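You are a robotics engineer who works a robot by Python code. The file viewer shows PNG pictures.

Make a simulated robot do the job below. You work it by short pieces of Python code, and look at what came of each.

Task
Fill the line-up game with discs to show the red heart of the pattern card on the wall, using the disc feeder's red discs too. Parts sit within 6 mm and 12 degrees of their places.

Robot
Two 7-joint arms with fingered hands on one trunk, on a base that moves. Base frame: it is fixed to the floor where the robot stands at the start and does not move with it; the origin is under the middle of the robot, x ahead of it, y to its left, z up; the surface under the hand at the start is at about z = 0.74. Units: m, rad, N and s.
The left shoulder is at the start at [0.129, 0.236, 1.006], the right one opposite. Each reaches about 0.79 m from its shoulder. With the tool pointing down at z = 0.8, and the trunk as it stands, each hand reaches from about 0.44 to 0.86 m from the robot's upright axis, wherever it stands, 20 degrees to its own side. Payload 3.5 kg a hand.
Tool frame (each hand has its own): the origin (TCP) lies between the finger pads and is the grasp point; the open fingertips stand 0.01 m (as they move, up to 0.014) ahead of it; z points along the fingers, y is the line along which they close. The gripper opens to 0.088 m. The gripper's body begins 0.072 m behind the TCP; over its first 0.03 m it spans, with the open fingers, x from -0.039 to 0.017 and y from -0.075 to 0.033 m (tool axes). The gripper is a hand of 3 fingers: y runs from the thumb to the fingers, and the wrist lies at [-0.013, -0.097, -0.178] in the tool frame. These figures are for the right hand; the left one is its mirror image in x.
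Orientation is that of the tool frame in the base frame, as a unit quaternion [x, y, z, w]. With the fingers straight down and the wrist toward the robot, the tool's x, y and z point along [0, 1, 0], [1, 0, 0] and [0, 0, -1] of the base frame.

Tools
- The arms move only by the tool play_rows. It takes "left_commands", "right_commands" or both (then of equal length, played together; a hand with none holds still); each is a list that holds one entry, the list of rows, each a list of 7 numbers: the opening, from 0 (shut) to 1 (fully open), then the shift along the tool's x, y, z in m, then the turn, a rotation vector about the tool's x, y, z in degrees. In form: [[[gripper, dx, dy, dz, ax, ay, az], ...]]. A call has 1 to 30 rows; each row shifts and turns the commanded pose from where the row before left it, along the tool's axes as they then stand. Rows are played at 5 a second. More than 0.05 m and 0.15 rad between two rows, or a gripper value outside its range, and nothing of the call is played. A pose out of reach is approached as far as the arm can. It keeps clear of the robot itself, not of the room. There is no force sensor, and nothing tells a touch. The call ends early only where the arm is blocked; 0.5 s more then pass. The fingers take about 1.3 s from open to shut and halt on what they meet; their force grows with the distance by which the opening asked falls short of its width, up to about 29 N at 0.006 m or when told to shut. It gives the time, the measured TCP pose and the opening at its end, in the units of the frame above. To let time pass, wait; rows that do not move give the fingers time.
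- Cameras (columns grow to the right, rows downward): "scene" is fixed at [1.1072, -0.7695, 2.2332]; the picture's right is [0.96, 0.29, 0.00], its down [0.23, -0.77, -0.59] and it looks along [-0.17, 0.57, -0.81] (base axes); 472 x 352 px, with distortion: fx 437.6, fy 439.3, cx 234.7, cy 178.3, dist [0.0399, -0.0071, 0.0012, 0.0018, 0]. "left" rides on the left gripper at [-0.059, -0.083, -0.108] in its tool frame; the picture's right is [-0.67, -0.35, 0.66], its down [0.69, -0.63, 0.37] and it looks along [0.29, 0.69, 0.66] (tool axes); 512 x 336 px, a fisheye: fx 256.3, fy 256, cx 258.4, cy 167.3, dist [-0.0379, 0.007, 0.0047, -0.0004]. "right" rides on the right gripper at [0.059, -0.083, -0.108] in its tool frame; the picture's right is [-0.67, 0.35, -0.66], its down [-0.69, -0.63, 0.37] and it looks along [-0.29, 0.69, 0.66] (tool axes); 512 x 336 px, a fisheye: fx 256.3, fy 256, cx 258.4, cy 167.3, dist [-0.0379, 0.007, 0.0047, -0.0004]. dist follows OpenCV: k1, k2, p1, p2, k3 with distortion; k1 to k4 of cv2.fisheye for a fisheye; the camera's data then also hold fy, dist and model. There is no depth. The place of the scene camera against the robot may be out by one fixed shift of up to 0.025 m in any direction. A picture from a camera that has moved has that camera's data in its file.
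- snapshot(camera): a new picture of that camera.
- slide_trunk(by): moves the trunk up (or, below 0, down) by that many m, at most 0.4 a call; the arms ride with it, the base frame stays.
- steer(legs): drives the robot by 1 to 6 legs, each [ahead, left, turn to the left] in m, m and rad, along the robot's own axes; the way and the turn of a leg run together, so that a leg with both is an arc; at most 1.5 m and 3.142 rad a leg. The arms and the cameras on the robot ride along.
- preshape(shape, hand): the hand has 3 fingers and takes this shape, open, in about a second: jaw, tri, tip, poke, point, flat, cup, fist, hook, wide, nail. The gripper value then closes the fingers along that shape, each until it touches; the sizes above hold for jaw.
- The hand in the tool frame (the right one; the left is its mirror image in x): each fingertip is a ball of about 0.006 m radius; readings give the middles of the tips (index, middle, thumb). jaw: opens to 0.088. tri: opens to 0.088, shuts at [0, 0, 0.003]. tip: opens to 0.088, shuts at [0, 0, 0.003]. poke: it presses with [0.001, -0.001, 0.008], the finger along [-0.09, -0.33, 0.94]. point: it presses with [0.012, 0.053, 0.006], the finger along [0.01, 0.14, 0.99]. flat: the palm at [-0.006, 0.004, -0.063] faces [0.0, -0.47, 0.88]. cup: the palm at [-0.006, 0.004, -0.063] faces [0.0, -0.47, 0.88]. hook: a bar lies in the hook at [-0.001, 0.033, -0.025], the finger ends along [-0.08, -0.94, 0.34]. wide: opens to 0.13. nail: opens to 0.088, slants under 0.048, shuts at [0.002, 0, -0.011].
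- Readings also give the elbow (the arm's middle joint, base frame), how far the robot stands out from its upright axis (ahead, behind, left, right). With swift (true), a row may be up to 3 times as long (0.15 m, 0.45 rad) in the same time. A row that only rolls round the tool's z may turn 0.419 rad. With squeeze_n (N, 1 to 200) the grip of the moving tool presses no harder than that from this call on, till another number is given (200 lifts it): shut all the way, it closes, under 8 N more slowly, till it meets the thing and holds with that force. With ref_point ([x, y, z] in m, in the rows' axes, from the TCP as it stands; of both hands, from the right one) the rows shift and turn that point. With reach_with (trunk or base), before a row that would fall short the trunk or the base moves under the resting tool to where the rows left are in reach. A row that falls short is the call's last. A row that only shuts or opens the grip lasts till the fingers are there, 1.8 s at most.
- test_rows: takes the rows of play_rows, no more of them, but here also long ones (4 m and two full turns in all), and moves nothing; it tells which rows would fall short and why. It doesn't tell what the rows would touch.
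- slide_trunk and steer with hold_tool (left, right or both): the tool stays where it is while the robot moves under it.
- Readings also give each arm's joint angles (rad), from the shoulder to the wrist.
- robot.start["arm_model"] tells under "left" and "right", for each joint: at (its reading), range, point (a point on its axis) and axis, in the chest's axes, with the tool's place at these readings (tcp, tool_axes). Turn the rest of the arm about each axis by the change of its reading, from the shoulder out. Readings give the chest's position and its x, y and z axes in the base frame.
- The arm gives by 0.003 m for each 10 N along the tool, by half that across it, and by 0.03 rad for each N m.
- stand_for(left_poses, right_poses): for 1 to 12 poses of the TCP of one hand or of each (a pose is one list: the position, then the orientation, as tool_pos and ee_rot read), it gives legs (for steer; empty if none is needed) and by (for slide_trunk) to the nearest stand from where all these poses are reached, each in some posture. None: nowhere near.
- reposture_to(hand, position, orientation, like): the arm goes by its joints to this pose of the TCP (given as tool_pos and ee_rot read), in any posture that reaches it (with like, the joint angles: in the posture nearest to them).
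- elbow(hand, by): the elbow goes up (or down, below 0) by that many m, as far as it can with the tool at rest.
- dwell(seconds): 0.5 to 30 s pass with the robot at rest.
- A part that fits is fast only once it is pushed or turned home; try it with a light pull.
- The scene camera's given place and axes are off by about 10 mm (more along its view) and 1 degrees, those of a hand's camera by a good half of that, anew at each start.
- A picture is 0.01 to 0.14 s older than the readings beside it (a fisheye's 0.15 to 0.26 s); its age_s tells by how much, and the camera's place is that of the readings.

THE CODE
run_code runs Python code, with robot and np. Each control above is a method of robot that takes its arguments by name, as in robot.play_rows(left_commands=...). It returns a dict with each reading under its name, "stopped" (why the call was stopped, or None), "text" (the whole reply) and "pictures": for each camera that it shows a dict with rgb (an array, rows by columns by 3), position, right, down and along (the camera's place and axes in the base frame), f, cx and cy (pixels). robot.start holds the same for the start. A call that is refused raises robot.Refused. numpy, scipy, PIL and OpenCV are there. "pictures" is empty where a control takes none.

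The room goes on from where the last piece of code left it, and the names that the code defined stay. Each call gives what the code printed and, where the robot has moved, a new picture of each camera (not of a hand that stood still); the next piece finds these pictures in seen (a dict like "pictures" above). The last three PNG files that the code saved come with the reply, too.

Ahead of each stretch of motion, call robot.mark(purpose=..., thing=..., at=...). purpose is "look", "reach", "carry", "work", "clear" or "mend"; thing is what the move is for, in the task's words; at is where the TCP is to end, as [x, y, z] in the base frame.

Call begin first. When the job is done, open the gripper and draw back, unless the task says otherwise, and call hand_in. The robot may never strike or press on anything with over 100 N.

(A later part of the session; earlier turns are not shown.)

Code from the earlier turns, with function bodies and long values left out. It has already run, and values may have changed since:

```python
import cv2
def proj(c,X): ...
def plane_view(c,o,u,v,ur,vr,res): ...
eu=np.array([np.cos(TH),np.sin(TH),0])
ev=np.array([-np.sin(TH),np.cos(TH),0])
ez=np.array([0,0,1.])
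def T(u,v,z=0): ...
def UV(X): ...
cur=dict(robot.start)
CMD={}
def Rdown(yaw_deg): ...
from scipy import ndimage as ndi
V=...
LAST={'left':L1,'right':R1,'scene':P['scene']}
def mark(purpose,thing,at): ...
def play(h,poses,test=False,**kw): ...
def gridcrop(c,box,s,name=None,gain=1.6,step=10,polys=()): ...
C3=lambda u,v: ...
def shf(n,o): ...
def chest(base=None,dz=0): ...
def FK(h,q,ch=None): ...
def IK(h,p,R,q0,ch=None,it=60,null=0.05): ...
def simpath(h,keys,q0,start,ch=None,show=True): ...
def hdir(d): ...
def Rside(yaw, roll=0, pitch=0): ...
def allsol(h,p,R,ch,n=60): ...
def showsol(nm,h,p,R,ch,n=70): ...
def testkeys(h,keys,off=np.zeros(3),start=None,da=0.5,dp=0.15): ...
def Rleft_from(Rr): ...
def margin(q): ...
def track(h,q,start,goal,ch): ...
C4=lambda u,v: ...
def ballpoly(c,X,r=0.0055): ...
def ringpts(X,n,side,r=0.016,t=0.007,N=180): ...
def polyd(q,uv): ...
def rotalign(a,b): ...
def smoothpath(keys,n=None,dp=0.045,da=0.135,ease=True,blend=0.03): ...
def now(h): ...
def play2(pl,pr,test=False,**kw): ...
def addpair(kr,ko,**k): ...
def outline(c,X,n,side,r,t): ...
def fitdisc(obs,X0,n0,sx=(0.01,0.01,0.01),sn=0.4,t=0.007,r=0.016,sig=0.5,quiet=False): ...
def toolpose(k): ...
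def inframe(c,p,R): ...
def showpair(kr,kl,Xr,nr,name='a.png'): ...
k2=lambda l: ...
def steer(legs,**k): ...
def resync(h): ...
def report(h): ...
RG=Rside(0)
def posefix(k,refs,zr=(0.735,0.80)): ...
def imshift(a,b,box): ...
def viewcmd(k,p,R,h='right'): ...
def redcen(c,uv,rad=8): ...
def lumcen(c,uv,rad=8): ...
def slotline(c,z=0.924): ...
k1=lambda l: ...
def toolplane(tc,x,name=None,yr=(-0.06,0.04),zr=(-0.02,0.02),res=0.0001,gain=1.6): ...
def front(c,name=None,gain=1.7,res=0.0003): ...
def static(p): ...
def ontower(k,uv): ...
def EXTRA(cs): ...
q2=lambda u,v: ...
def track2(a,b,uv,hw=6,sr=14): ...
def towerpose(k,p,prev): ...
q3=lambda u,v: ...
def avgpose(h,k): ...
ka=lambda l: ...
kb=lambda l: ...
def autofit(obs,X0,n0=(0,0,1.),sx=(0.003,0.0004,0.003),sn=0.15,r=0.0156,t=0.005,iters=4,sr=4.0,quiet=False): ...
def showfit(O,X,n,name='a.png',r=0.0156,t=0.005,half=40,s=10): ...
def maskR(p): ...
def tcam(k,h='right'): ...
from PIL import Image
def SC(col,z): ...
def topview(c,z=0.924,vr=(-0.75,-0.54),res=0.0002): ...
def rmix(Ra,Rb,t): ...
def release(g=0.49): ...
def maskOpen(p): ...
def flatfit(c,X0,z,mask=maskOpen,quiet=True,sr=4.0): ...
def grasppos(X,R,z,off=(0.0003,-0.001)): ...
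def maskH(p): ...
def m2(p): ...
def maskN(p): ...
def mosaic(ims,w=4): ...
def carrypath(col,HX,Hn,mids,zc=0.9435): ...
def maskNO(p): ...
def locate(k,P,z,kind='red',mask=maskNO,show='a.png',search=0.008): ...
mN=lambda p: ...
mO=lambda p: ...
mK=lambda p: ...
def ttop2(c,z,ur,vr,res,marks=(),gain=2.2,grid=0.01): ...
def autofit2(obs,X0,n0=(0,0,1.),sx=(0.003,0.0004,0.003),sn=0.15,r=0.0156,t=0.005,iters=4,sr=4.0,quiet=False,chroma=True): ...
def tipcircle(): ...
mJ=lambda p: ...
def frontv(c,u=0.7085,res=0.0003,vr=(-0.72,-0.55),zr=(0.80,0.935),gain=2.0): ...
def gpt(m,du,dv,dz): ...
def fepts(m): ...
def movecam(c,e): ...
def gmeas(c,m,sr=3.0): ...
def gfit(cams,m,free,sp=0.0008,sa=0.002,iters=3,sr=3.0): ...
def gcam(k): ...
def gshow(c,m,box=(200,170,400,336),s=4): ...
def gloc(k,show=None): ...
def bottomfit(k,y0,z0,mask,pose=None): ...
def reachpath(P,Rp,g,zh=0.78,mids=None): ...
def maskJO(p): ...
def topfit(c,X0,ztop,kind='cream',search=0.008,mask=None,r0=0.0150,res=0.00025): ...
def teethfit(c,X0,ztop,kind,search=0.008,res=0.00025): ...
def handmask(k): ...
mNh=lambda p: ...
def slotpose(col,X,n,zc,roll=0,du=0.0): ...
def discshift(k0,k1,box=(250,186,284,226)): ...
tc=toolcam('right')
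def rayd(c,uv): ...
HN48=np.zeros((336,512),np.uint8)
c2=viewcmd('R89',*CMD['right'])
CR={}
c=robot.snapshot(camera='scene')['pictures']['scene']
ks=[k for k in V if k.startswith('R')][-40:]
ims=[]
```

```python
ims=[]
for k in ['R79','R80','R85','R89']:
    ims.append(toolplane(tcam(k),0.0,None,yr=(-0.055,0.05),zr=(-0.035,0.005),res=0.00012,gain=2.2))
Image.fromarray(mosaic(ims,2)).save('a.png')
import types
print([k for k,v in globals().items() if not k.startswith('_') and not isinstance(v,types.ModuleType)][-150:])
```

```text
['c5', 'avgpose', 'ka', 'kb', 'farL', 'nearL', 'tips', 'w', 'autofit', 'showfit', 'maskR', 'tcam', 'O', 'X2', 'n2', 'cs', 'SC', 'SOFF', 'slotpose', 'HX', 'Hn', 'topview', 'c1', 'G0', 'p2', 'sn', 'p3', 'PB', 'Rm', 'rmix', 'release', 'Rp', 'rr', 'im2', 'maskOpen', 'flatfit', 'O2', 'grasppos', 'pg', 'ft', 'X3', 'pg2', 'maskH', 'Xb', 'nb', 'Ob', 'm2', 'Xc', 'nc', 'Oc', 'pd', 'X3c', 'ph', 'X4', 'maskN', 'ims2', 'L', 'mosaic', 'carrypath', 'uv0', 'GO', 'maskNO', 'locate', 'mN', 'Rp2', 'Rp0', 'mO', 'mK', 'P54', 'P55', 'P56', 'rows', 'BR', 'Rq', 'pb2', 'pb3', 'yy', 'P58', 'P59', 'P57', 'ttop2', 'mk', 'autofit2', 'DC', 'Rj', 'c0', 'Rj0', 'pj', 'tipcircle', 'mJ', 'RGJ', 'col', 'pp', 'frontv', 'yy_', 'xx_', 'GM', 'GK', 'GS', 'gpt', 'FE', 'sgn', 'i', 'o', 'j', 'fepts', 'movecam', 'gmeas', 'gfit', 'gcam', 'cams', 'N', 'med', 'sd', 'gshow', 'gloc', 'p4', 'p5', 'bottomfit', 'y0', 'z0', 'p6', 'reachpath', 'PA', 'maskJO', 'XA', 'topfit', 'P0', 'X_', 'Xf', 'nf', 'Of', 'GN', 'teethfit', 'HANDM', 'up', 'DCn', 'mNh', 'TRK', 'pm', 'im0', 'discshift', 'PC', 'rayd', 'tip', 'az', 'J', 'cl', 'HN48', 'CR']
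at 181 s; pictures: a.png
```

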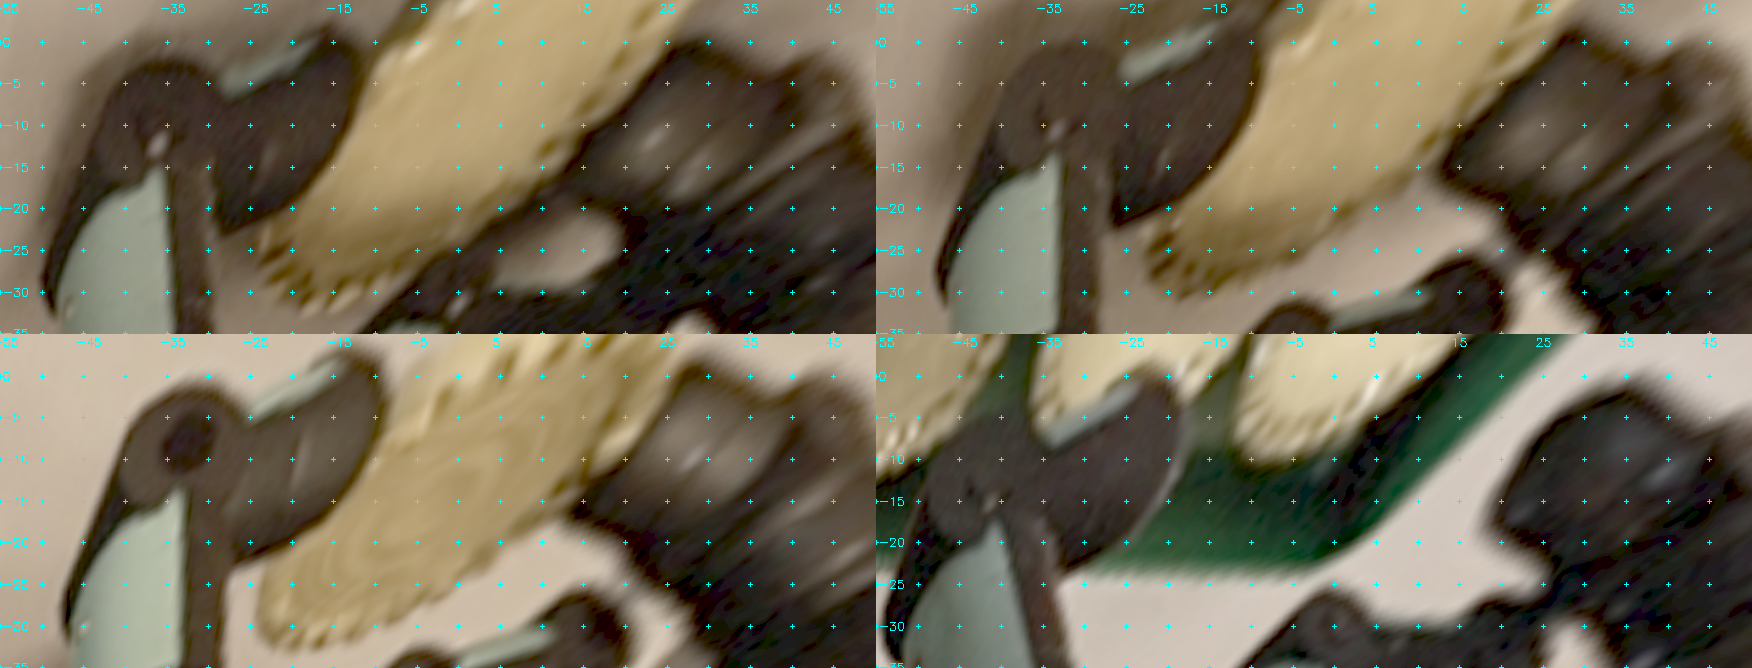

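```python
class Tray:
    def __init__(s,c,yaw,L=0.111,W=0.076,zf=0.7445,zr=0.762): s.c=np.array(c,float);s.yaw=yaw;s.L=L;s.W=W;s.zf=zf;s.zr=zr
    def ax(s): return hdir(s.yaw),hdir(s.yaw+90)
    def P(s,a,b,z=0): A,B=s.ax();return T(s.c[0],s.c[1],z)+A*a/1000+B*b/1000
    def ab(s,X): A,B=s.ax();d=np.array(X)-T(s.c[0],s.c[1],0);return np.array([d@A,d@B])*1000
    def rim(s,z=None,o=0): return np.array([s.P(i*(s.L*500+o),j*(s.W*500+o),s.zr if z is None else z) for i,j in[(1,1),(1,-1),(-1,-1),(-1,1),(1,1)]])
GT=Tray((0.40475,-0.29825),-4)
print(hdir(0),eu,type(CR),CR if not isinstance(CR,dict) else {k:np.round(GT.ab(v),1) for k,v in CR.items()})
def traytop(c,tr,z,discs=(),res=0.00016,gain=2.0,pad=12,zr=True):
    A,B=tr.ax();hl=tr.L/2+pad/1000;hw=tr.W/2+pad/1000
    im=plane_view(c,tr.P(0,0,z),-B,-A,(-hw,hw),(-hl,hl),res);im=np.clip(255*(im/255.)**(1/gain),0,255).astype(np.uint8).copy()
    px=lambda a,b:(int(round((hw-b/1000)/res)),int(round((hl-a/1000)/res)))
    for a in range(-60,61,10):
        cv2.putText(im,str(a),(2,px(a,0)[1]+4),0,0.4,(0,255,255),1)
        for b in range(-40,41,10): cv2.drawMarker(im,px(a,b),(0,255,255),0,4,1)
    for b in range(-40,41,10): cv2.putText(im,str(b),(px(0,b)[0]-8,12),0,0.4,(0,255,255),1)
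    cv2.rectangle(im,px(tr.L*500,tr.W*500),px(-tr.L*500,-tr.W*500),(255,0,255),1)
    for a,b in discs: cv2.circle(im,px(a,b),int(0.0158/res),(255,255,0),1,cv2.LINE_AA)
    return im
c=viewcmd('R89',*CMD['right'])
D=[GT.ab(v) for v in (CR.values() if isinstance(CR,dict) else CR)]
Image.fromarray(np.hstack([traytop(c,GT,0.751,D),traytop(c,GT,0.762),traytop(c,GT,0.7445,gain=3)])).save('a.png')
```

```text
[0.81310076 0.58212297 0.        ] [0.81310076 0.58212297 0.        ] <class 'dict'> {'c1': array([35.5, 17.1]), 'c2': array([ 35.5, -18.2]), 'c3': array([ 0.7, 16.4]), 'c4': array([  0.5, -18.2]), 'c5': array([-34.1,  15.7]), 'c6': array([-37. , -21.7])}
at 181 s; pictures: a.png
```

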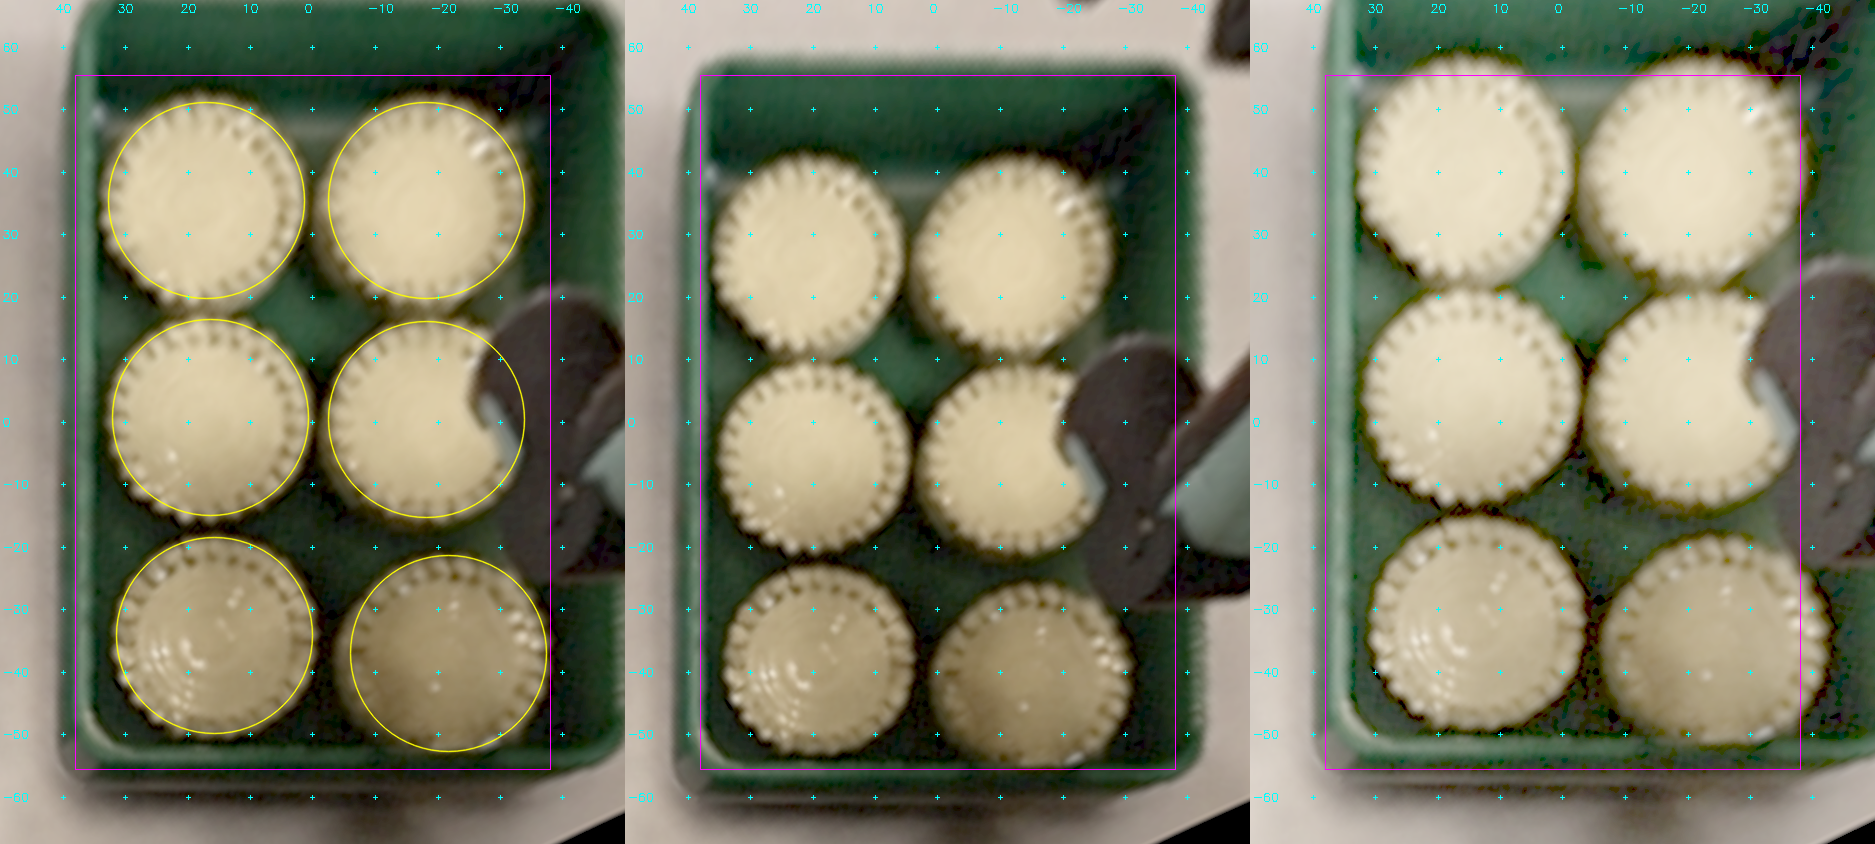

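```python
def fingerballs(half,lift=0.):
    """(y,height,r) in mm; half = tip middle from the pinch centre"""
    out=[]
    for sg,ch in((-1,[(0,0,6.2),(18.6,12,7.5),(24,32,8)]),(1,[(0,0,6.2),(11.5,7,6.5),(29,23,7.5)])):
        for A,B in zip(ch[:-1],ch[1:]):
            for t in np.linspace(0,1,12): o,h,r=np.array(A)*(1-t)+np.array(B)*t;out.append((sg*(half+o),6.2+lift+h,r))
    return np.array(out)
def clear(tr,X,psi,others,half=22.0,lift=0.):
    F=fingerballs(half,lift);d=np.array([np.cos(np.radians(psi)),np.sin(np.radians(psi))]);Pq=np.array(X)+F[:,:1]*d
    res=[]
    for o in others:
        dr=np.maximum(np.linalg.norm(Pq-o,axis=1)-15.8,0);dh=np.maximum(F[:,1]-6.3,0);res.append((np.hypot(dr,dh)-F[:,2]).min())
    dw=np.maximum(np.minimum(tr.L*500-np.abs(Pq[:,0]),tr.W*500-np.abs(Pq[:,1])),0);dh=np.maximum(F[:,1]-(tr.zr-tr.zf)*1000,0);w=np.hypot(dw,dh)-F[:,2]
    return np.round(res,1),round(w[F[:,0]<0].min(),1),round(w[F[:,0]>0].min(),1)
for c3,c1 in(((0.7,9.6),(35.5,9.6)),((0.7,9.6),(39.5,9.6)),((-2,9.6),(39.5,9.6)),((2,9.6),(39.5,9.6))):
    oth=np.array([c1,(35.5,-22),(0.5,-22),(-34.1,15.7),(-37,-21.7)])
    for psi in(22,26,30,34): print(c3,c1,psi,clear(GT,c3,psi,oth),clear(GT,c3,psi,oth,24.5))
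q0=np.array(cur['right_joint angles'])
for yaw in(26,):
    simpath('right',[('drag',GT.P(15,14,0.747),Rdown(-4)),('pinch',GT.P(0,9.6,0.738),Rdown(yaw)),('redA',T(0.429,-0.208,0.742),Rdown(yaw)),('blk',T(0.42,-0.05,0.74),Rdown(75)),('blk',T(0.42,-0.05,0.74),Rdown(104)),('blk',T(0.42,-0.05,0.74),Rdown(130))],q0,CMD['right'])
print(np.round([UV(RG.apply(e)) for e in np.eye(3)],2))
```

```text
(0.7, 9.6) (35.5, 9.6) 22 (array([-5.7, 20.4,  8.9, -2.4,  1.3]), np.float64(10.6), np.float64(5.9)) (array([-6.2, 20.5,  9.8, -2.9,  0.2]), np.float64(8.3), np.float64(4.7))
(0.7, 9.6) (35.5, 9.6) 26 (array([-4.7, 21.9,  7.4, -0.8,  0.4]), np.float64(11.7), np.float64(3.5)) (array([-5.5, 22.2,  8.2, -1.1, -0.7]), np.float64(9.5), np.float64(2.5))
(0.7, 9.6) (35.5, 9.6) 30 (array([-3.4, 23.4,  5.9,  0.8, -0.2]), np.float64(13.1), np.float64(1.1)) (array([-4. , 23.9,  6.6,  0.7, -1.4]), np.float64(10.9), np.float64(0.1))
(0.7, 9.6) (35.5, 9.6) 34 (array([-1.9, 24.9,  4.4,  2.5, -0.6]), np.float64(14.6), np.float64(-0.9)) (array([-2.3, 25.6,  4.9,  2.5, -1.8]), np.float64(12.5), np.float64(-2.1))
(0.7, 9.6) (39.5, 9.6) 22 (array([-3.3, 20.4,  8.9, -2.4,  1.3]), np.float64(10.6), np.float64(5.9)) (array([-4.3, 20.5,  9.8, -2.9,  0.2]), np.float64(8.3), np.float64(4.7))
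(0.7, 9.6) (39.5, 9.6) 26 (array([-2.2, 21.9,  7.4, -0.8,  0.4]), np.float64(11.7), np.float64(3.5)) (array([-3. , 22.2,  8.2, -1.1, -0.7]), np.float64(9.5), np.float64(2.5))
(0.7, 9.6) (39.5, 9.6) 30 (array([-0.8, 23.4,  5.9,  0.8, -0.2]), np.float64(13.1), np.float64(1.1)) (array([-1.4, 23.9,  6.6,  0.7, -1.4]), np.float64(10.9), np.float64(0.1))
(0.7, 9.6) (39.5, 9.6) 34 (array([ 0.8, 24.9,  4.4,  2.5, -0.6]), np.float64(14.6), np.float64(-0.9)) (array([ 0.3, 25.6,  4.9,  2.5, -1.8]), np.float64(12.5), np.float64(-2.1))
(-2, 9.6) (39.5, 9.6) 22 (array([-1.8, 21.3, 10.7, -3.8,  0.7]), np.float64(8.0), np.float64(5.9)) (array([-2.8, 21.4, 11.7, -4.2, -0.3]), np.float64(5.8), np.float64(5.1))
(-2, 9.6) (39.5, 9.6) 26 (array([-0.5, 22.9,  9.3, -2.3, -0.3]), np.float64(9.1), np.float64(3.5)) (array([-1.4, 23.1, 10.2, -2.4, -1.4]), np.float64(7.0), np.float64(2.5))
(-2, 9.6) (39.5, 9.6) 30 (array([ 1. , 24.4,  7.8, -0.7, -0.9]), np.float64(10.4), np.float64(1.1)) (array([ 0.3, 24.8,  8.6, -0.7, -2.1]), np.float64(8.3), np.float64(0.1))
(-2, 9.6) (39.5, 9.6) 34 (array([ 2.6, 25.9,  6.3,  1. , -1.4]), np.float64(11.9), np.float64(-0.9)) (array([ 2.1, 26.5,  7. ,  1. , -2.6]), np.float64(9.9), np.float64(-2.1))
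(2, 9.6) (39.5, 9.6) 22 (array([-4.1, 19.9,  8. , -1.7,  1.6]), np.float64(11.8), np.float64(5.4)) (array([-5.1, 20.2,  8.9, -2.2,  0.5]), np.float64(9.6), np.float64(3.8))
(2, 9.6) (39.5, 9.6) 26 (array([-3. , 21.5,  6.6, -0.1,  0.8]), np.float64(13.0), np.float64(3.5)) (array([-3.8, 21.9,  7.3, -0.5, -0.4]), np.float64(10.8), np.float64(2.5))
(2, 9.6) (39.5, 9.6) 30 (array([-1.6, 23. ,  5.1,  1.5,  0.2]), np.float64(14.3), np.float64(1.1)) (array([-2.3, 23.5,  5.6,  1.4, -0.9]), np.float64(12.2), np.float64(0.1))
(2, 9.6) (39.5, 9.6) 34 (array([-0.1, 24.5,  3.5,  3.3, -0.1]), np.float64(15.8), np.float64(-0.9)) (array([-0.5, 25.2,  4. ,  3.2, -1.3]), np.float64(13.8), np.float64(-2.1))
drag     [ 0.88  0.72 -0.59  2.25  1.23 -2.3   1.94] worst 0.0000 elbow [ 0.22 -0.53  0.81] reach 0.305
pinch    [ 0.79  0.91 -0.53  2.28  1.21 -1.71  1.19] worst 0.0000 elbow [ 0.19 -0.58  0.83] reach 0.298
redA     [ 1.    0.69 -0.7   2.12  1.16 -1.84  1.33] worst 0.0000 elbow [ 0.25 -0.51  0.82] reach 0.337
blk      [ 1.28  0.39 -0.85  1.67  1.44 -1.47  0.39] worst 0.0000 elbow [ 0.3  -0.4   0.84] reach 0.438
blk      [ 1.36  0.35 -0.84  1.43  1.85 -1.56 -0.22] worst 0.0000 elbow [ 0.32 -0.39  0.86] reach 0.481
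blk      [ 1.46  0.25 -0.84  1.16  2.16 -1.84 -0.62] worst 0.0000 elbow [ 0.32 -0.35  0.88] reach 0.523
[[-0.  0.  1.]
 [ 0. -1.  0.]
 [ 1.  0.  0.]]
at 181 s; pictures: none, as the robot has not moved
```

```python
Rd=Rdown(-4);p=GT.P(12.5,16.8,0.7535)-Rd.apply([-0.0005,-0.0004,0])
mark('reach','cream discs in the tray',p)
ps=smoothpath([now('right'),(p+0.012*ez,Rd,0.2),(p,Rd,0.2)],dp=0.02,blend=0.012);ps+=[ps[-1]]*2
r=play('right',ps);V['R90']=LAST['right'];print(cur['right_fingertips'])
c=viewcmd('R90',*CMD['right'])
Image.fromarray(np.hstack([traytop(c,GT,0.751,D),traytop(c,GT,0.762)])).save('a.png')
```

```text
right cmd [ 0.4188 -0.2819  0.7535] cam [ 1.6  0.2 -2. ] rd [ 1.8  0.7 -0.1] deg [-0.12 -0.26  0.26] open 0.0173 q [ 0.92  0.74 -0.61  2.27  1.27 -2.32  1.99] elb [ 0.23 -0.53  0.82] t 182.5
[[0.002, 0.0132, -0.0105], [-0.0064, -0.0026, -0.0397], [0.0026, -0.0141, -0.0119]]
at 182 s; pictures: scene, right, a.png
```

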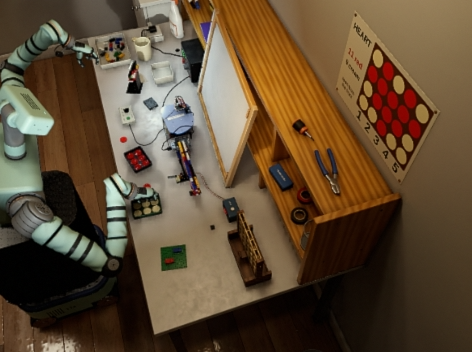

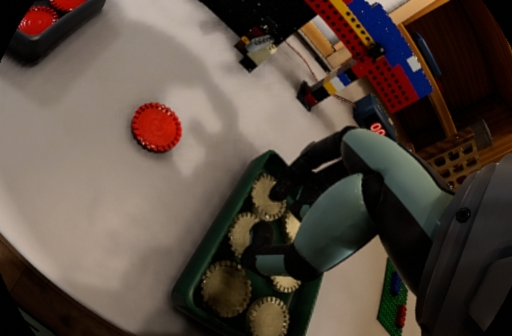

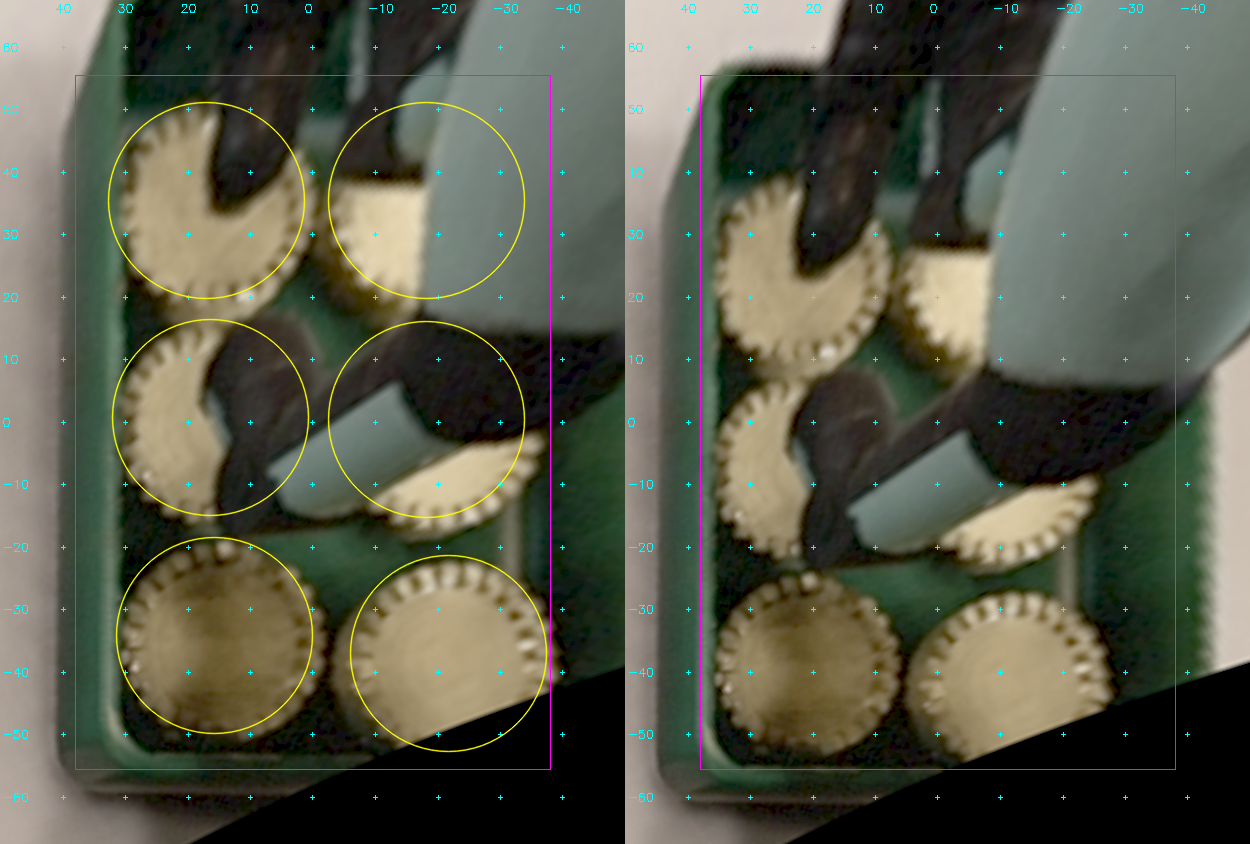

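```python
p0=CMD['right'][0];A,B=GT.ax()
p1=p0-0.002*B;p1[2]=0.7440;p2=p1-0.0085*B+0.0014*A
mark('work','slide two cream discs to make room for the fingers',p2)
ps=[(p1+0.004*ez,Rd,0.2),(p1,Rd,0.2),(p1,Rd,0.2),(p1-0.004*B,Rd,0.2),(p2,Rd,0.266),(p2,Rd,0.266)]
r=play('right',ps);V['R91']=LAST['right'];print(cur['right_fingertips'])
Rp=Rdown(27);p3=GT.P(-1.0,9.0,0.7545)-Rp.apply([0.0003,-0.0004,0])
mark('reach','middle cream disc in the tray',p3)
ps=smoothpath([now('right'),(p2+0.009*ez,Rd,0.266),(p3,Rp,0.45)],dp=0.01,blend=0.006);ps[0]=(ps[0][0],ps[0][1],0.266);ps+=[ps[-1]]*2
print([round(x[2],3) for x in ps],[round(x[0][2],4) for x in ps])
r=play('right',ps);V['R92']=LAST['right'];print(cur['right_fingertips'])
c=viewcmd('R92',*CMD['right'])
D2=[(39.5,9.6),(35.5,-22),(-0.5,9.6),(0.5,-22),(-34.1,15.7),(-37,-21.7)]
Image.fromarray(np.hstack([traytop(viewcmd('R91',p2,Rd),GT,0.751,D2),traytop(c,GT,0.751,D2),traytop(c,GT,0.762)])).save('a.png')
```

```text
right cmd [ 0.4195 -0.2925  0.744 ] cam [ 2.3 -0.7  1. ] rd [2.5 0.5 2.2] deg [-0.06 -0.46  0.25] open 0.0261 q [ 0.88  0.77 -0.6   2.27  1.22 -2.24  1.93] elb [ 0.22 -0.55  0.81] t 184.0
[[0.0009, 0.0179, -0.0106], [-0.0068, -0.0025, -0.0396], [0.0005, -0.0198, -0.0122]]
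[0.266, 0.296, 0.34, 0.384, 0.428, 0.45, 0.45, 0.45] [np.float64(0.7488), np.float64(0.7532), np.float64(0.7536), np.float64(0.754), np.float64(0.7543), np.float64(0.7545), np.float64(0.7545), np.float64(0.7545)]
right cmd [ 0.4049 -0.2893  0.7545] cam [ 2.1 -0.7 -0.9] rd [3.2 0.9 0.9] deg [-0.05 -0.19 -0.02] open 0.0402 q [ 0.8   0.9  -0.48  2.31  1.28 -1.77  1.19] elb [ 0.2  -0.58  0.83] t 185.7
[[0.0006, 0.0264, -0.0104], [-0.0068, -0.0025, -0.0396], [-0.0008, -0.0272, -0.0119]]
at 186 s; pictures: scene, right, a.png
```

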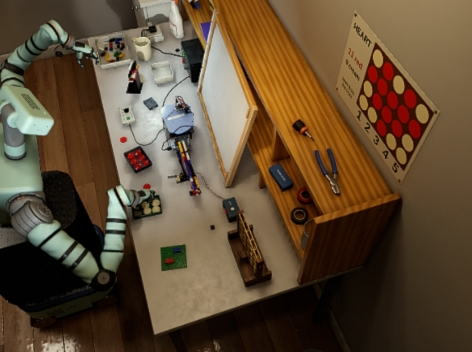

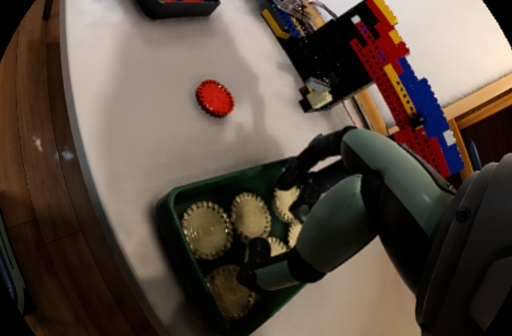

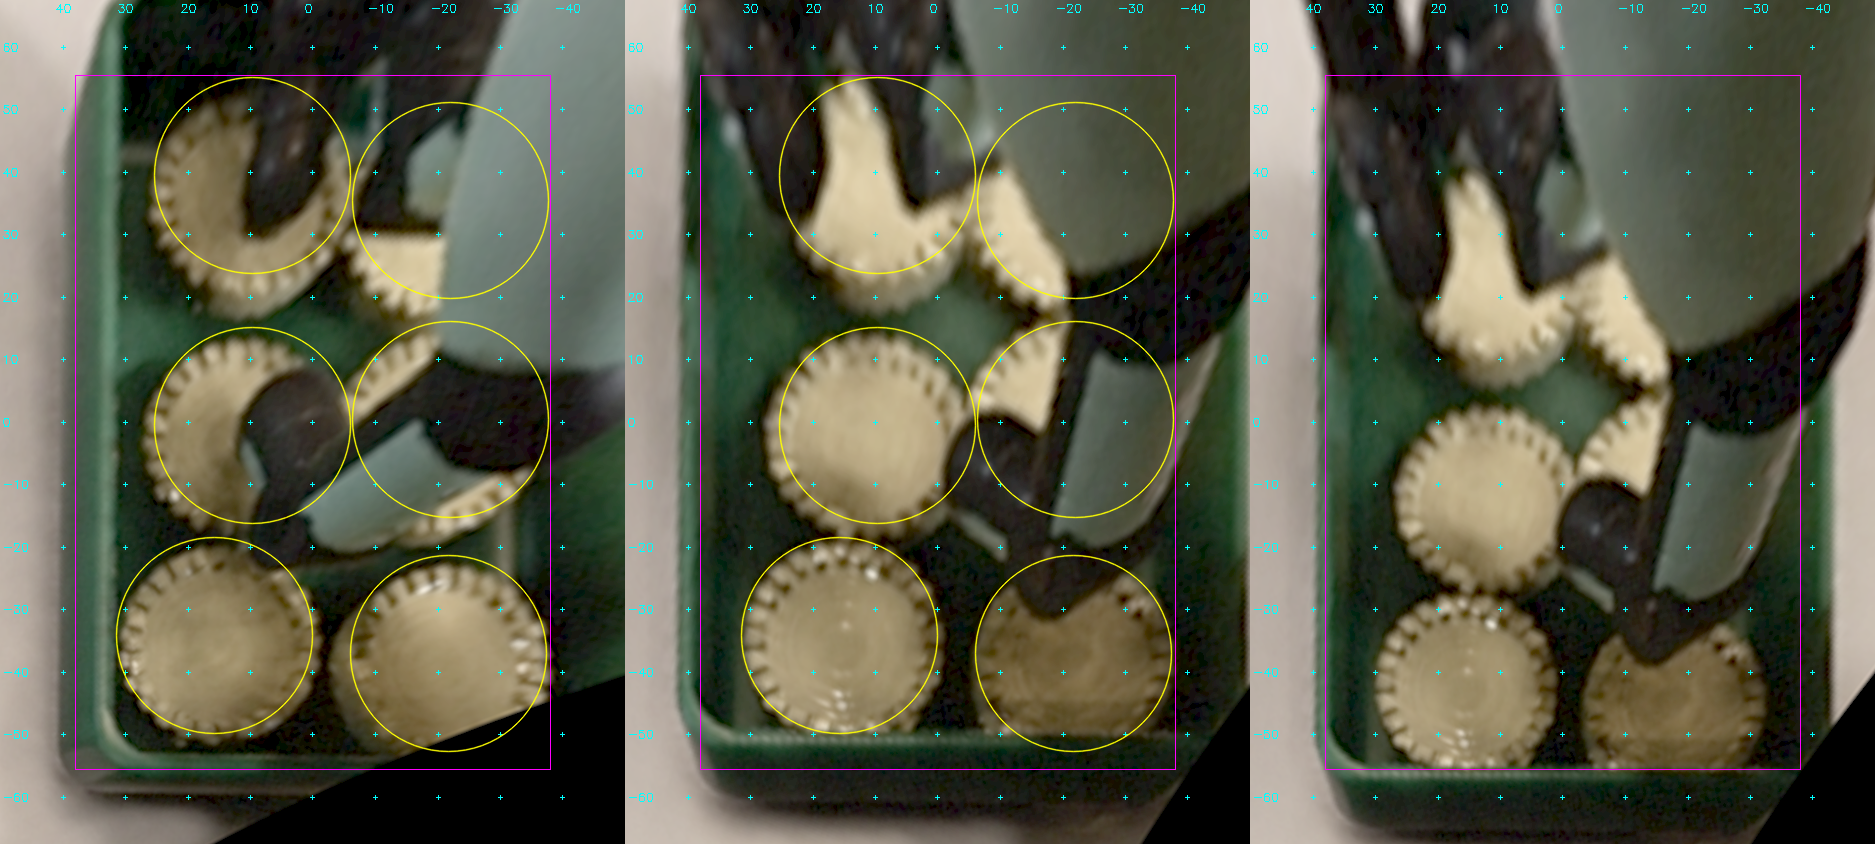

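```python
HANDM=handmask('R92');ims=[];E={}
for nm,ab in dict(c3=(-1.5,11.5),c1=(38,10),c5=(-35.7,15),c6=(-39,-22),c4=(-1,-20.5)).items():
    X,im=teethfit(c,GT.P(*ab),0.751,'cream',search=0.002);E[nm]=GT.ab(X);ims.append(cv2.resize(im,None,fx=1.8,fy=1.8));print(nm,np.round(E[nm],1))
Image.fromarray(np.hstack(ims)).save('a.png')
oth=np.array([E[k] for k in('c1','c4','c5','c6')])
GTv=Tray(GT.c+[-0.0018,-0.0008],-4);sh=GTv.ab(GT.P(0,0))
for psi in(24,27,30,33,36): print(psi,clear(GTv,E['c3']+sh,psi,oth+sh),clear(GTv,E['c3']+sh,psi,oth+sh,24.5))
```

```text
c3 [-4.3  9.2]
c1 [39.9 10.9]
c5 [-38.1  12.7]
c6 [-37.1 -19.9]
c4 [ -2.5 -23.1]
24 (array([-0.2,  9.9, -4. , -1.6]), np.float64(8.0), np.float64(4.3)) (array([-1.2, 10.8, -4.5, -2.7]), np.float64(5.8), np.float64(3.3))
27 (array([ 0.7,  8.8, -2.8, -2.1]), np.float64(8.9), np.float64(2.4)) (array([-0.2,  9.7, -3.3, -3.2]), np.float64(6.8), np.float64(1.4))
30 (array([ 1.8,  7.7, -1.7, -2.6]), np.float64(9.9), np.float64(0.7)) (array([ 1.1,  8.5, -2. , -3.8]), np.float64(7.8), np.float64(-0.3))
33 (array([ 3.1,  6.6, -0.5, -2.9]), np.float64(11.0), np.float64(-0.8)) (array([ 2.4,  7.2, -0.6, -4.1]), np.float64(9.0), np.float64(-2.0))
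36 (array([ 4.4,  5.5,  0.8, -3.1]), np.float64(12.2), np.float64(-2.3)) (array([ 3.8,  6. ,  0.7, -4.3]), np.float64(10.2), np.float64(-3.5))
at 186 s; pictures: a.png
```

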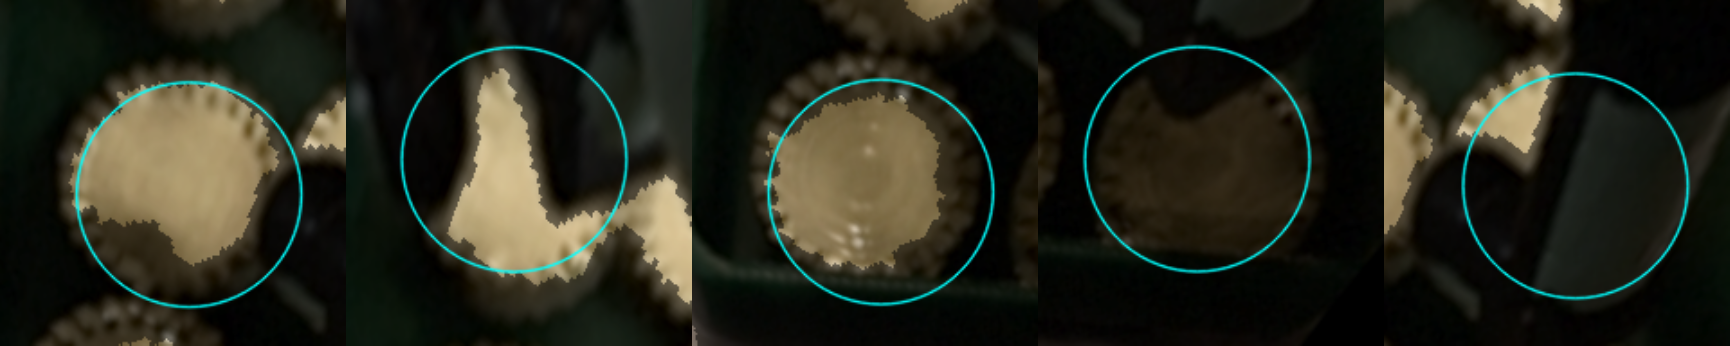

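```python
from scipy.optimize import minimize
def feat(rgb,kind):
    im=rgb.astype(float);R_,G_,B_=im[...,0],im[...,1],im[...,2]
    if kind=='cream': return np.sqrt(np.clip(R_*1.0-B_*0.6+4,0,None))/10      # on dark ground
    if kind=='creamT': return (R_-B_)/(im.sum(2)+40)*6                          # on the table
    return (R_-G_)/(R_+G_+40)*1.5
def silh(c,X,n=ez,r=0.0157,t=0.0062,N=90):
    a=np.cross(n,[0.3,0.9,0.1]);a/=np.linalg.norm(a);b=np.cross(n,a);an=np.linspace(0,2*np.pi,N,endpoint=False)
    rad=np.outer(np.cos(an),a)+np.outer(np.sin(an),b);vw=np.array(c['position'])-X;sg=np.sign(vw@n)
    near=np.einsum('ij,ij->i',rad,np.array(c['position'])-(X+r*rad))>0
    Pq=X+r*rad+np.where(near,-sg,sg)[:,None]*n*t/2
    q=proj(c,Pq);tg=proj(c,Pq+1e-4*np.cross(n,rad))-q;nr=np.c_[tg[:,1],-tg[:,0]];nr/=np.linalg.norm(nr,axis=1)[:,None]
    nr*=np.sign(np.einsum('ij,ij->i',nr,proj(c,Pq+1e-4*rad)-q))[:,None]
    return q,nr,near
def sfit(c,X0,kind,bad=None,search=0.003,n=ez,wn=0.5):
    """centre of a lying disc from its outline; X0 holds the height of its middle"""
    F=ndi.gaussian_filter(feat(c['rgb'],kind),0.6);bad=np.zeros(F.shape) if bad is None else bad.astype(float)
    e1=np.cross(n,ev if abs(n@ev)<0.9 else ez);e1/=np.linalg.norm(e1);e2=np.cross(n,e1)
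    def sc(p):
        q,nr,near=silh(c,X0+(e1*p[0]+e2*p[1])/1000,n);g=lambda s,F:ndi.map_coordinates(F,(q+s*nr)[:,::-1].T,order=1,mode='nearest')
        d=g(-1.0,F)-g(1.0,F);w=(1-np.maximum(g(1,bad),g(-1,bad)))*np.where(near,wn,1)
        return -np.sum(w*np.sign(d)*np.abs(d)**0.8)/(w.sum()+8)
    g=np.arange(-search*1000,search*1000+1e-6,1.0);x0=np.array(min((sc((a,b)),a,b) for a in g for b in g)[1:])
    p=minimize(sc,x0,method='Nelder-Mead',options=dict(initial_simplex=x0+np.vstack([np.zeros(2),np.eye(2)*0.5]),xatol=0.03,fatol=1e-5)).x
    return X0+(e1*p[0]+e2*p[1])/1000
def sshow(c,Xs,box,s=6,n=ez,gain=1.9,bad=None,pts=()):
    im=gridcrop(c,box,s,None,gain,step=0).copy()
    if bad is not None:
        m=cv2.resize(bad[box[1]:box[3],box[0]:box[2]].astype(np.uint8),(im.shape[1],im.shape[0]),interpolation=cv2.INTER_NEAREST);im[cv2.Canny(m*255,50,150)>0]=(255,0,255)
    for X in Xs:
        for q in silh(c,X,n)[0]: cv2.circle(im,tuple(int(round(v)) for v in (q+.5-box[:2])*s-.5),1,(0,255,255),-1)
    for Pq in pts: cv2.drawMarker(im,tuple(int(round(v)) for v in (proj(c,Pq)[0]+.5-box[:2])*s-.5),(0,255,0),0,9,1)
    return im
BAD=ndi.binary_dilation(HN48>0,iterations=2);Xs=[]
for nm,ab in dict(c3=(-1.5,11.5),c1=(38,10),c5=(-35.7,15),c6=(-39,-22),c4=(-1,-20.5)).items():
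    X=sfit(c,GT.P(*ab,0.7479),'cream',BAD,search=0.002);E[nm]=GT.ab(X);Xs.append(X);print(nm,np.round(E[nm],1))
Image.fromarray(sshow(c,Xs,(170,160,330,330),6,bad=BAD)).save('a.png')
oth=np.array([E[k] for k in('c1','c4','c5','c6')])
for psi in(24,27,30,33,36): print(psi,clear(GTv,E['c3']+sh,psi,oth+sh),clear(GTv,E['c3']+sh,psi,oth+sh,24.5))
```

```text
c3 [-1.7 11.4]
c1 [41.7  6.7]
c5 [-34.5  14.9]
c6 [-37.5 -22.2]
c4 [ -0.2 -20. ]
24 (array([ 2.5,  9.1, -4.6,  1.7]), np.float64(10.5), np.float64(2.3)) (array([ 1.8, 10.1, -5. ,  0.6]), np.float64(8.3), np.float64(1.4))
27 (array([ 3.8,  8. , -3.5,  0.9]), np.float64(11.4), np.float64(0.5)) (array([ 3.2,  8.9, -3.8, -0.2]), np.float64(9.2), np.float64(-0.5))
30 (array([ 5.1,  6.9, -2.3,  0.4]), np.float64(12.4), np.float64(-1.2)) (array([ 4.7,  7.7, -2.5, -0.8]), np.float64(10.3), np.float64(-2.2))
33 (array([ 6.5,  5.8, -1.1, -0.1]), np.float64(13.5), np.float64(-2.6)) (array([ 6.2,  6.5, -1.2, -1.3]), np.float64(11.5), np.float64(-3.8))
36 (array([ 8. ,  4.7,  0.1, -0.5]), np.float64(14.7), np.float64(-4.1)) (array([ 7.7,  5.2,  0.1, -1.7]), np.float64(12.8), np.float64(-5.1))
at 186 s; pictures: a.png
```

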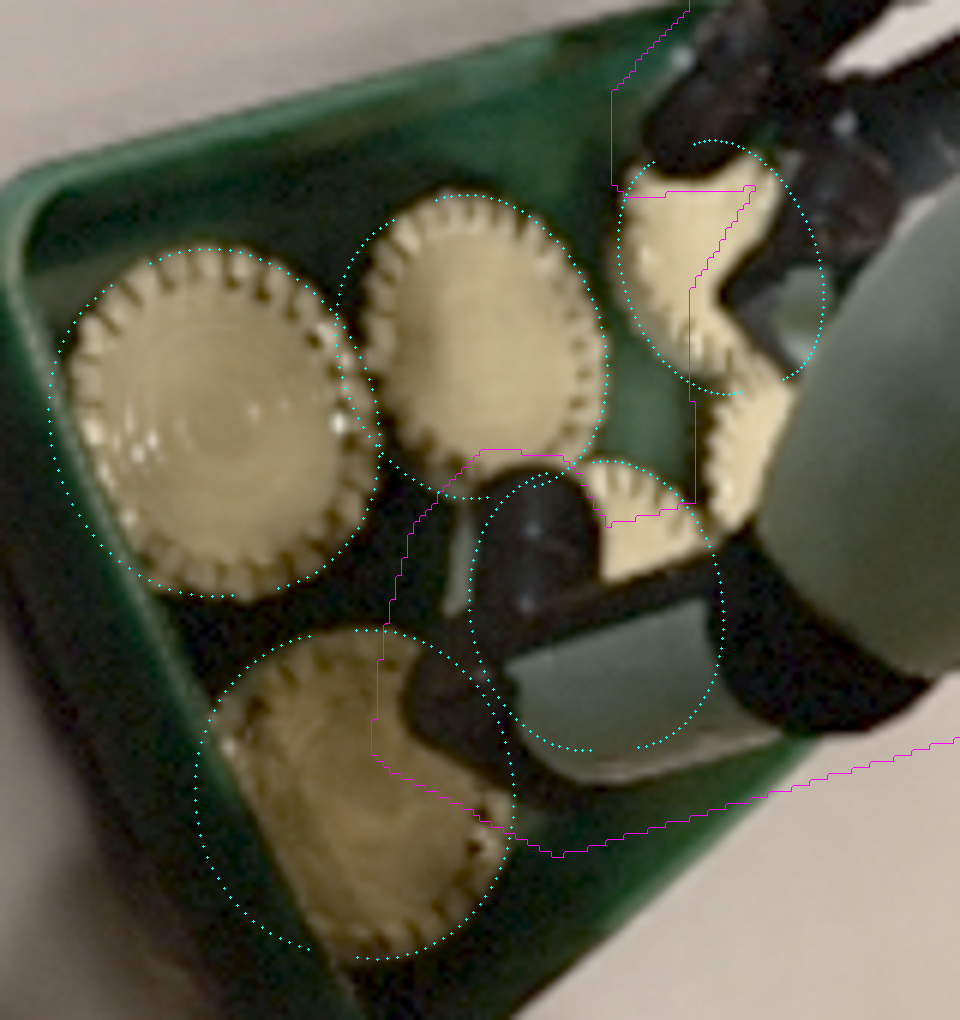

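```python
E['c1']=np.array([38.5,9.5]);oth=np.array([E[k] for k in('c1','c4','c5','c6')])
for psi in(25,28,31):
    for off in(0,1.5,3,4.5):
        X=E['c3']+off*np.array([np.sin(np.radians(psi)),-np.cos(np.radians(psi))])
        print(psi,off,clear(GTv,X+sh,psi,oth+sh,23.8))
```

```text
25 0 (array([-1.3,  9.4, -4.5,  0.6]), np.float64(9.2), np.float64(1.0))
25 1.5 (array([-2.4,  8. , -3.2, -0.1]), np.float64(9.8), np.float64(2.2))
25 3 (array([-3.5,  6.6, -1.8, -0.6]), np.float64(10.4), np.float64(3.4))
25 4.5 (array([-4.4,  5.3, -0.3, -1.1]), np.float64(11.0), np.float64(4.6))
28 0 (array([-0.1,  8.2, -3.4, -0.1]), np.float64(10.2), np.float64(-0.8))
28 1.5 (array([-1.3,  6.8, -1.9, -0.6]), np.float64(10.9), np.float64(0.4))
28 3 (array([-2.5,  5.4, -0.5, -1.1]), np.float64(11.6), np.float64(1.5))
28 4.5 (array([-3.6,  4.1,  1. , -1.5]), np.float64(12.2), np.float64(2.7))
31 0 (array([ 1.3,  7.1, -2.1, -0.7]), np.float64(11.3), np.float64(-2.4))
31 1.5 (array([-0.1,  5.6, -0.6, -1. ]), np.float64(12.0), np.float64(-1.4))
31 3 (array([-1.4,  4.2,  0.9, -1.4]), np.float64(12.8), np.float64(-0.3))
31 4.5 (array([-2.6,  2.8,  2.4, -1.7]), np.float64(13.5), np.float64(0.8))
at 186 s; pictures: none, as the robot has not moved
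```

```python
def pinchpose(tr,X,psi,off,z,xo=0.0003,yo=-0.0004):
    R=Rdown(tr.yaw+psi);Xo=np.array(X)+off*np.array([np.sin(np.radians(psi)),-np.cos(np.radians(psi))])
    return tr.P(*Xo,z)-R.apply([xo,yo,0]),R
pa,Ra=pinchpose(GT,E['c3'],30.5,2.6,0.7416);pb,Rb=pinchpose(GT,E['c3'],28,0.5,0.7410);pc=pb.copy();pc[2]=0.7386
mark('reach','middle cream disc in the tray',pc)
ps=[(pa+0.009*ez,Ra,0.39),(pa+0.005*ez,Ra,0.39),(pa+0.001*ez,Ra,0.39),(pa,Ra,0.39),(pb,Rb,0.39),(pc,Rb,0.39),(pc,Rb,0.39)]
r=play('right',ps);V['R93']=LAST['right'];print(cur['right_fingertips'])
def inhand(k,kind,X0=(0.0003,-0.0004,-0.0075),n=(0,0,1.),bad=None,search=0.003):
    tc=tcam(k);n=np.array(n,float)/np.linalg.norm(n);X=sfit(tc,np.array(X0,float),kind,BAD if bad is None else bad,search=search,n=n)
    f=np.array(cur['right_fingertips']);print(k,'disc in hand',np.round(X*1000,1))
    return X,sshow(tc,[X],(215,150,325,280),6,n=n,pts=[f[0],f[2]])
X,im=inhand('R93','cream');Image.fromarray(im).save('a.png')
```

```text
right cmd [ 0.4045 -0.2874  0.7386] cam [ 0.4 -0.3  1.6] rd [1.  0.4 2.6] deg [-0.28  0.05  0.22] open 0.0337 q [ 0.78  0.86 -0.5   2.3   1.22 -1.8   1.24] elb [ 0.19 -0.57  0.82] t 187.2
[[0.0013, 0.0233, -0.0109], [-0.0071, -0.0032, -0.0394], [0.0, -0.0236, -0.0106]]
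R93 disc in hand [ 2.  -2.1 -7.5]
at 187 s; pictures: scene, right, a.png
```

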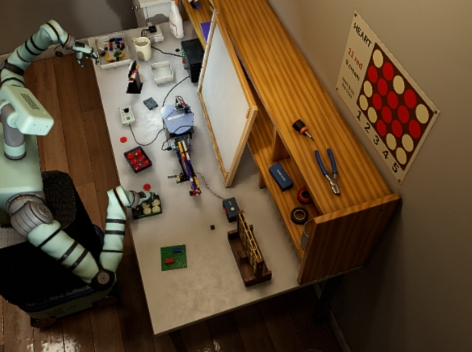

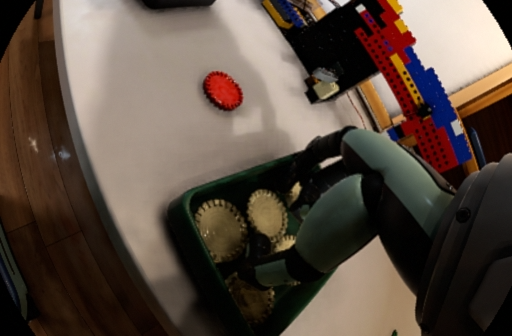

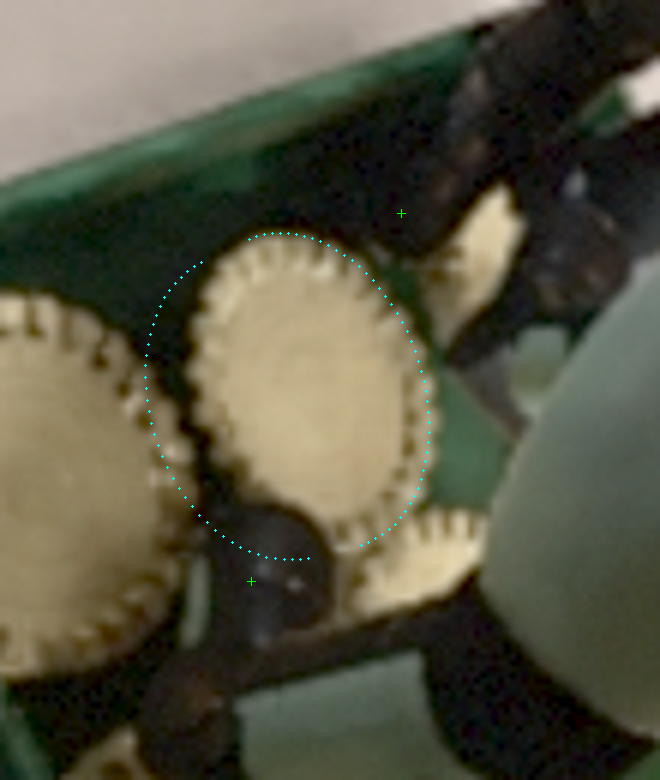

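```python
p,R=CMD['right'];mark('carry','cream disc',p+0.032*ez)
r=play('right',[(p,R,0)]*3,squeeze_n=10);V['R94']=LAST['right'];print(cur['right_fingertips'])
X,im0=inhand('R94','cream')
if 0.024<cur['right_opening']<0.034:
    r=play('right',[(p+dz*ez,R,0) for dz in(0.004,0.012,0.022,0.030,0.030)]);V['R95']=LAST['right'];print(cur['right_fingertips'])
    X,im=inhand('R95','cream');im0=np.hstack([im0,im])
Image.fromarray(im0).save('a.png')
```

```text
right cmd [ 0.4045 -0.2874  0.7386] cam [ 0.4 -0.3  1.2] rd [0.9 0.3 2.1] deg [-0.18  0.04  0.23] open 0.0272 q [ 0.78  0.86 -0.5   2.3   1.22 -1.8   1.24] elb [ 0.19 -0.57  0.82] t 188.5
[[0.0017, 0.0195, -0.0104], [-0.0071, -0.0031, -0.0465], [0.0005, -0.0209, -0.0119]]
R94 disc in hand [ 1.8 -0.7 -7.5]
right cmd [ 0.4045 -0.2874  0.7686] cam [-0.2 -0.6 -1. ] rd [ 1.3 -0.2  1. ] deg [-0.14  0.03  0.17] open 0.0264 q [ 0.85  0.9  -0.48  2.33  1.33 -1.87  1.31] elb [ 0.21 -0.58  0.84] t 190.1
[[0.002, 0.0185, -0.0105], [-0.0075, -0.0017, -0.0486], [0.0021, -0.0211, -0.0107]]
R95 disc in hand [-0.3  1.6 -7.5]
at 190 s; pictures: scene, right, a.png
```

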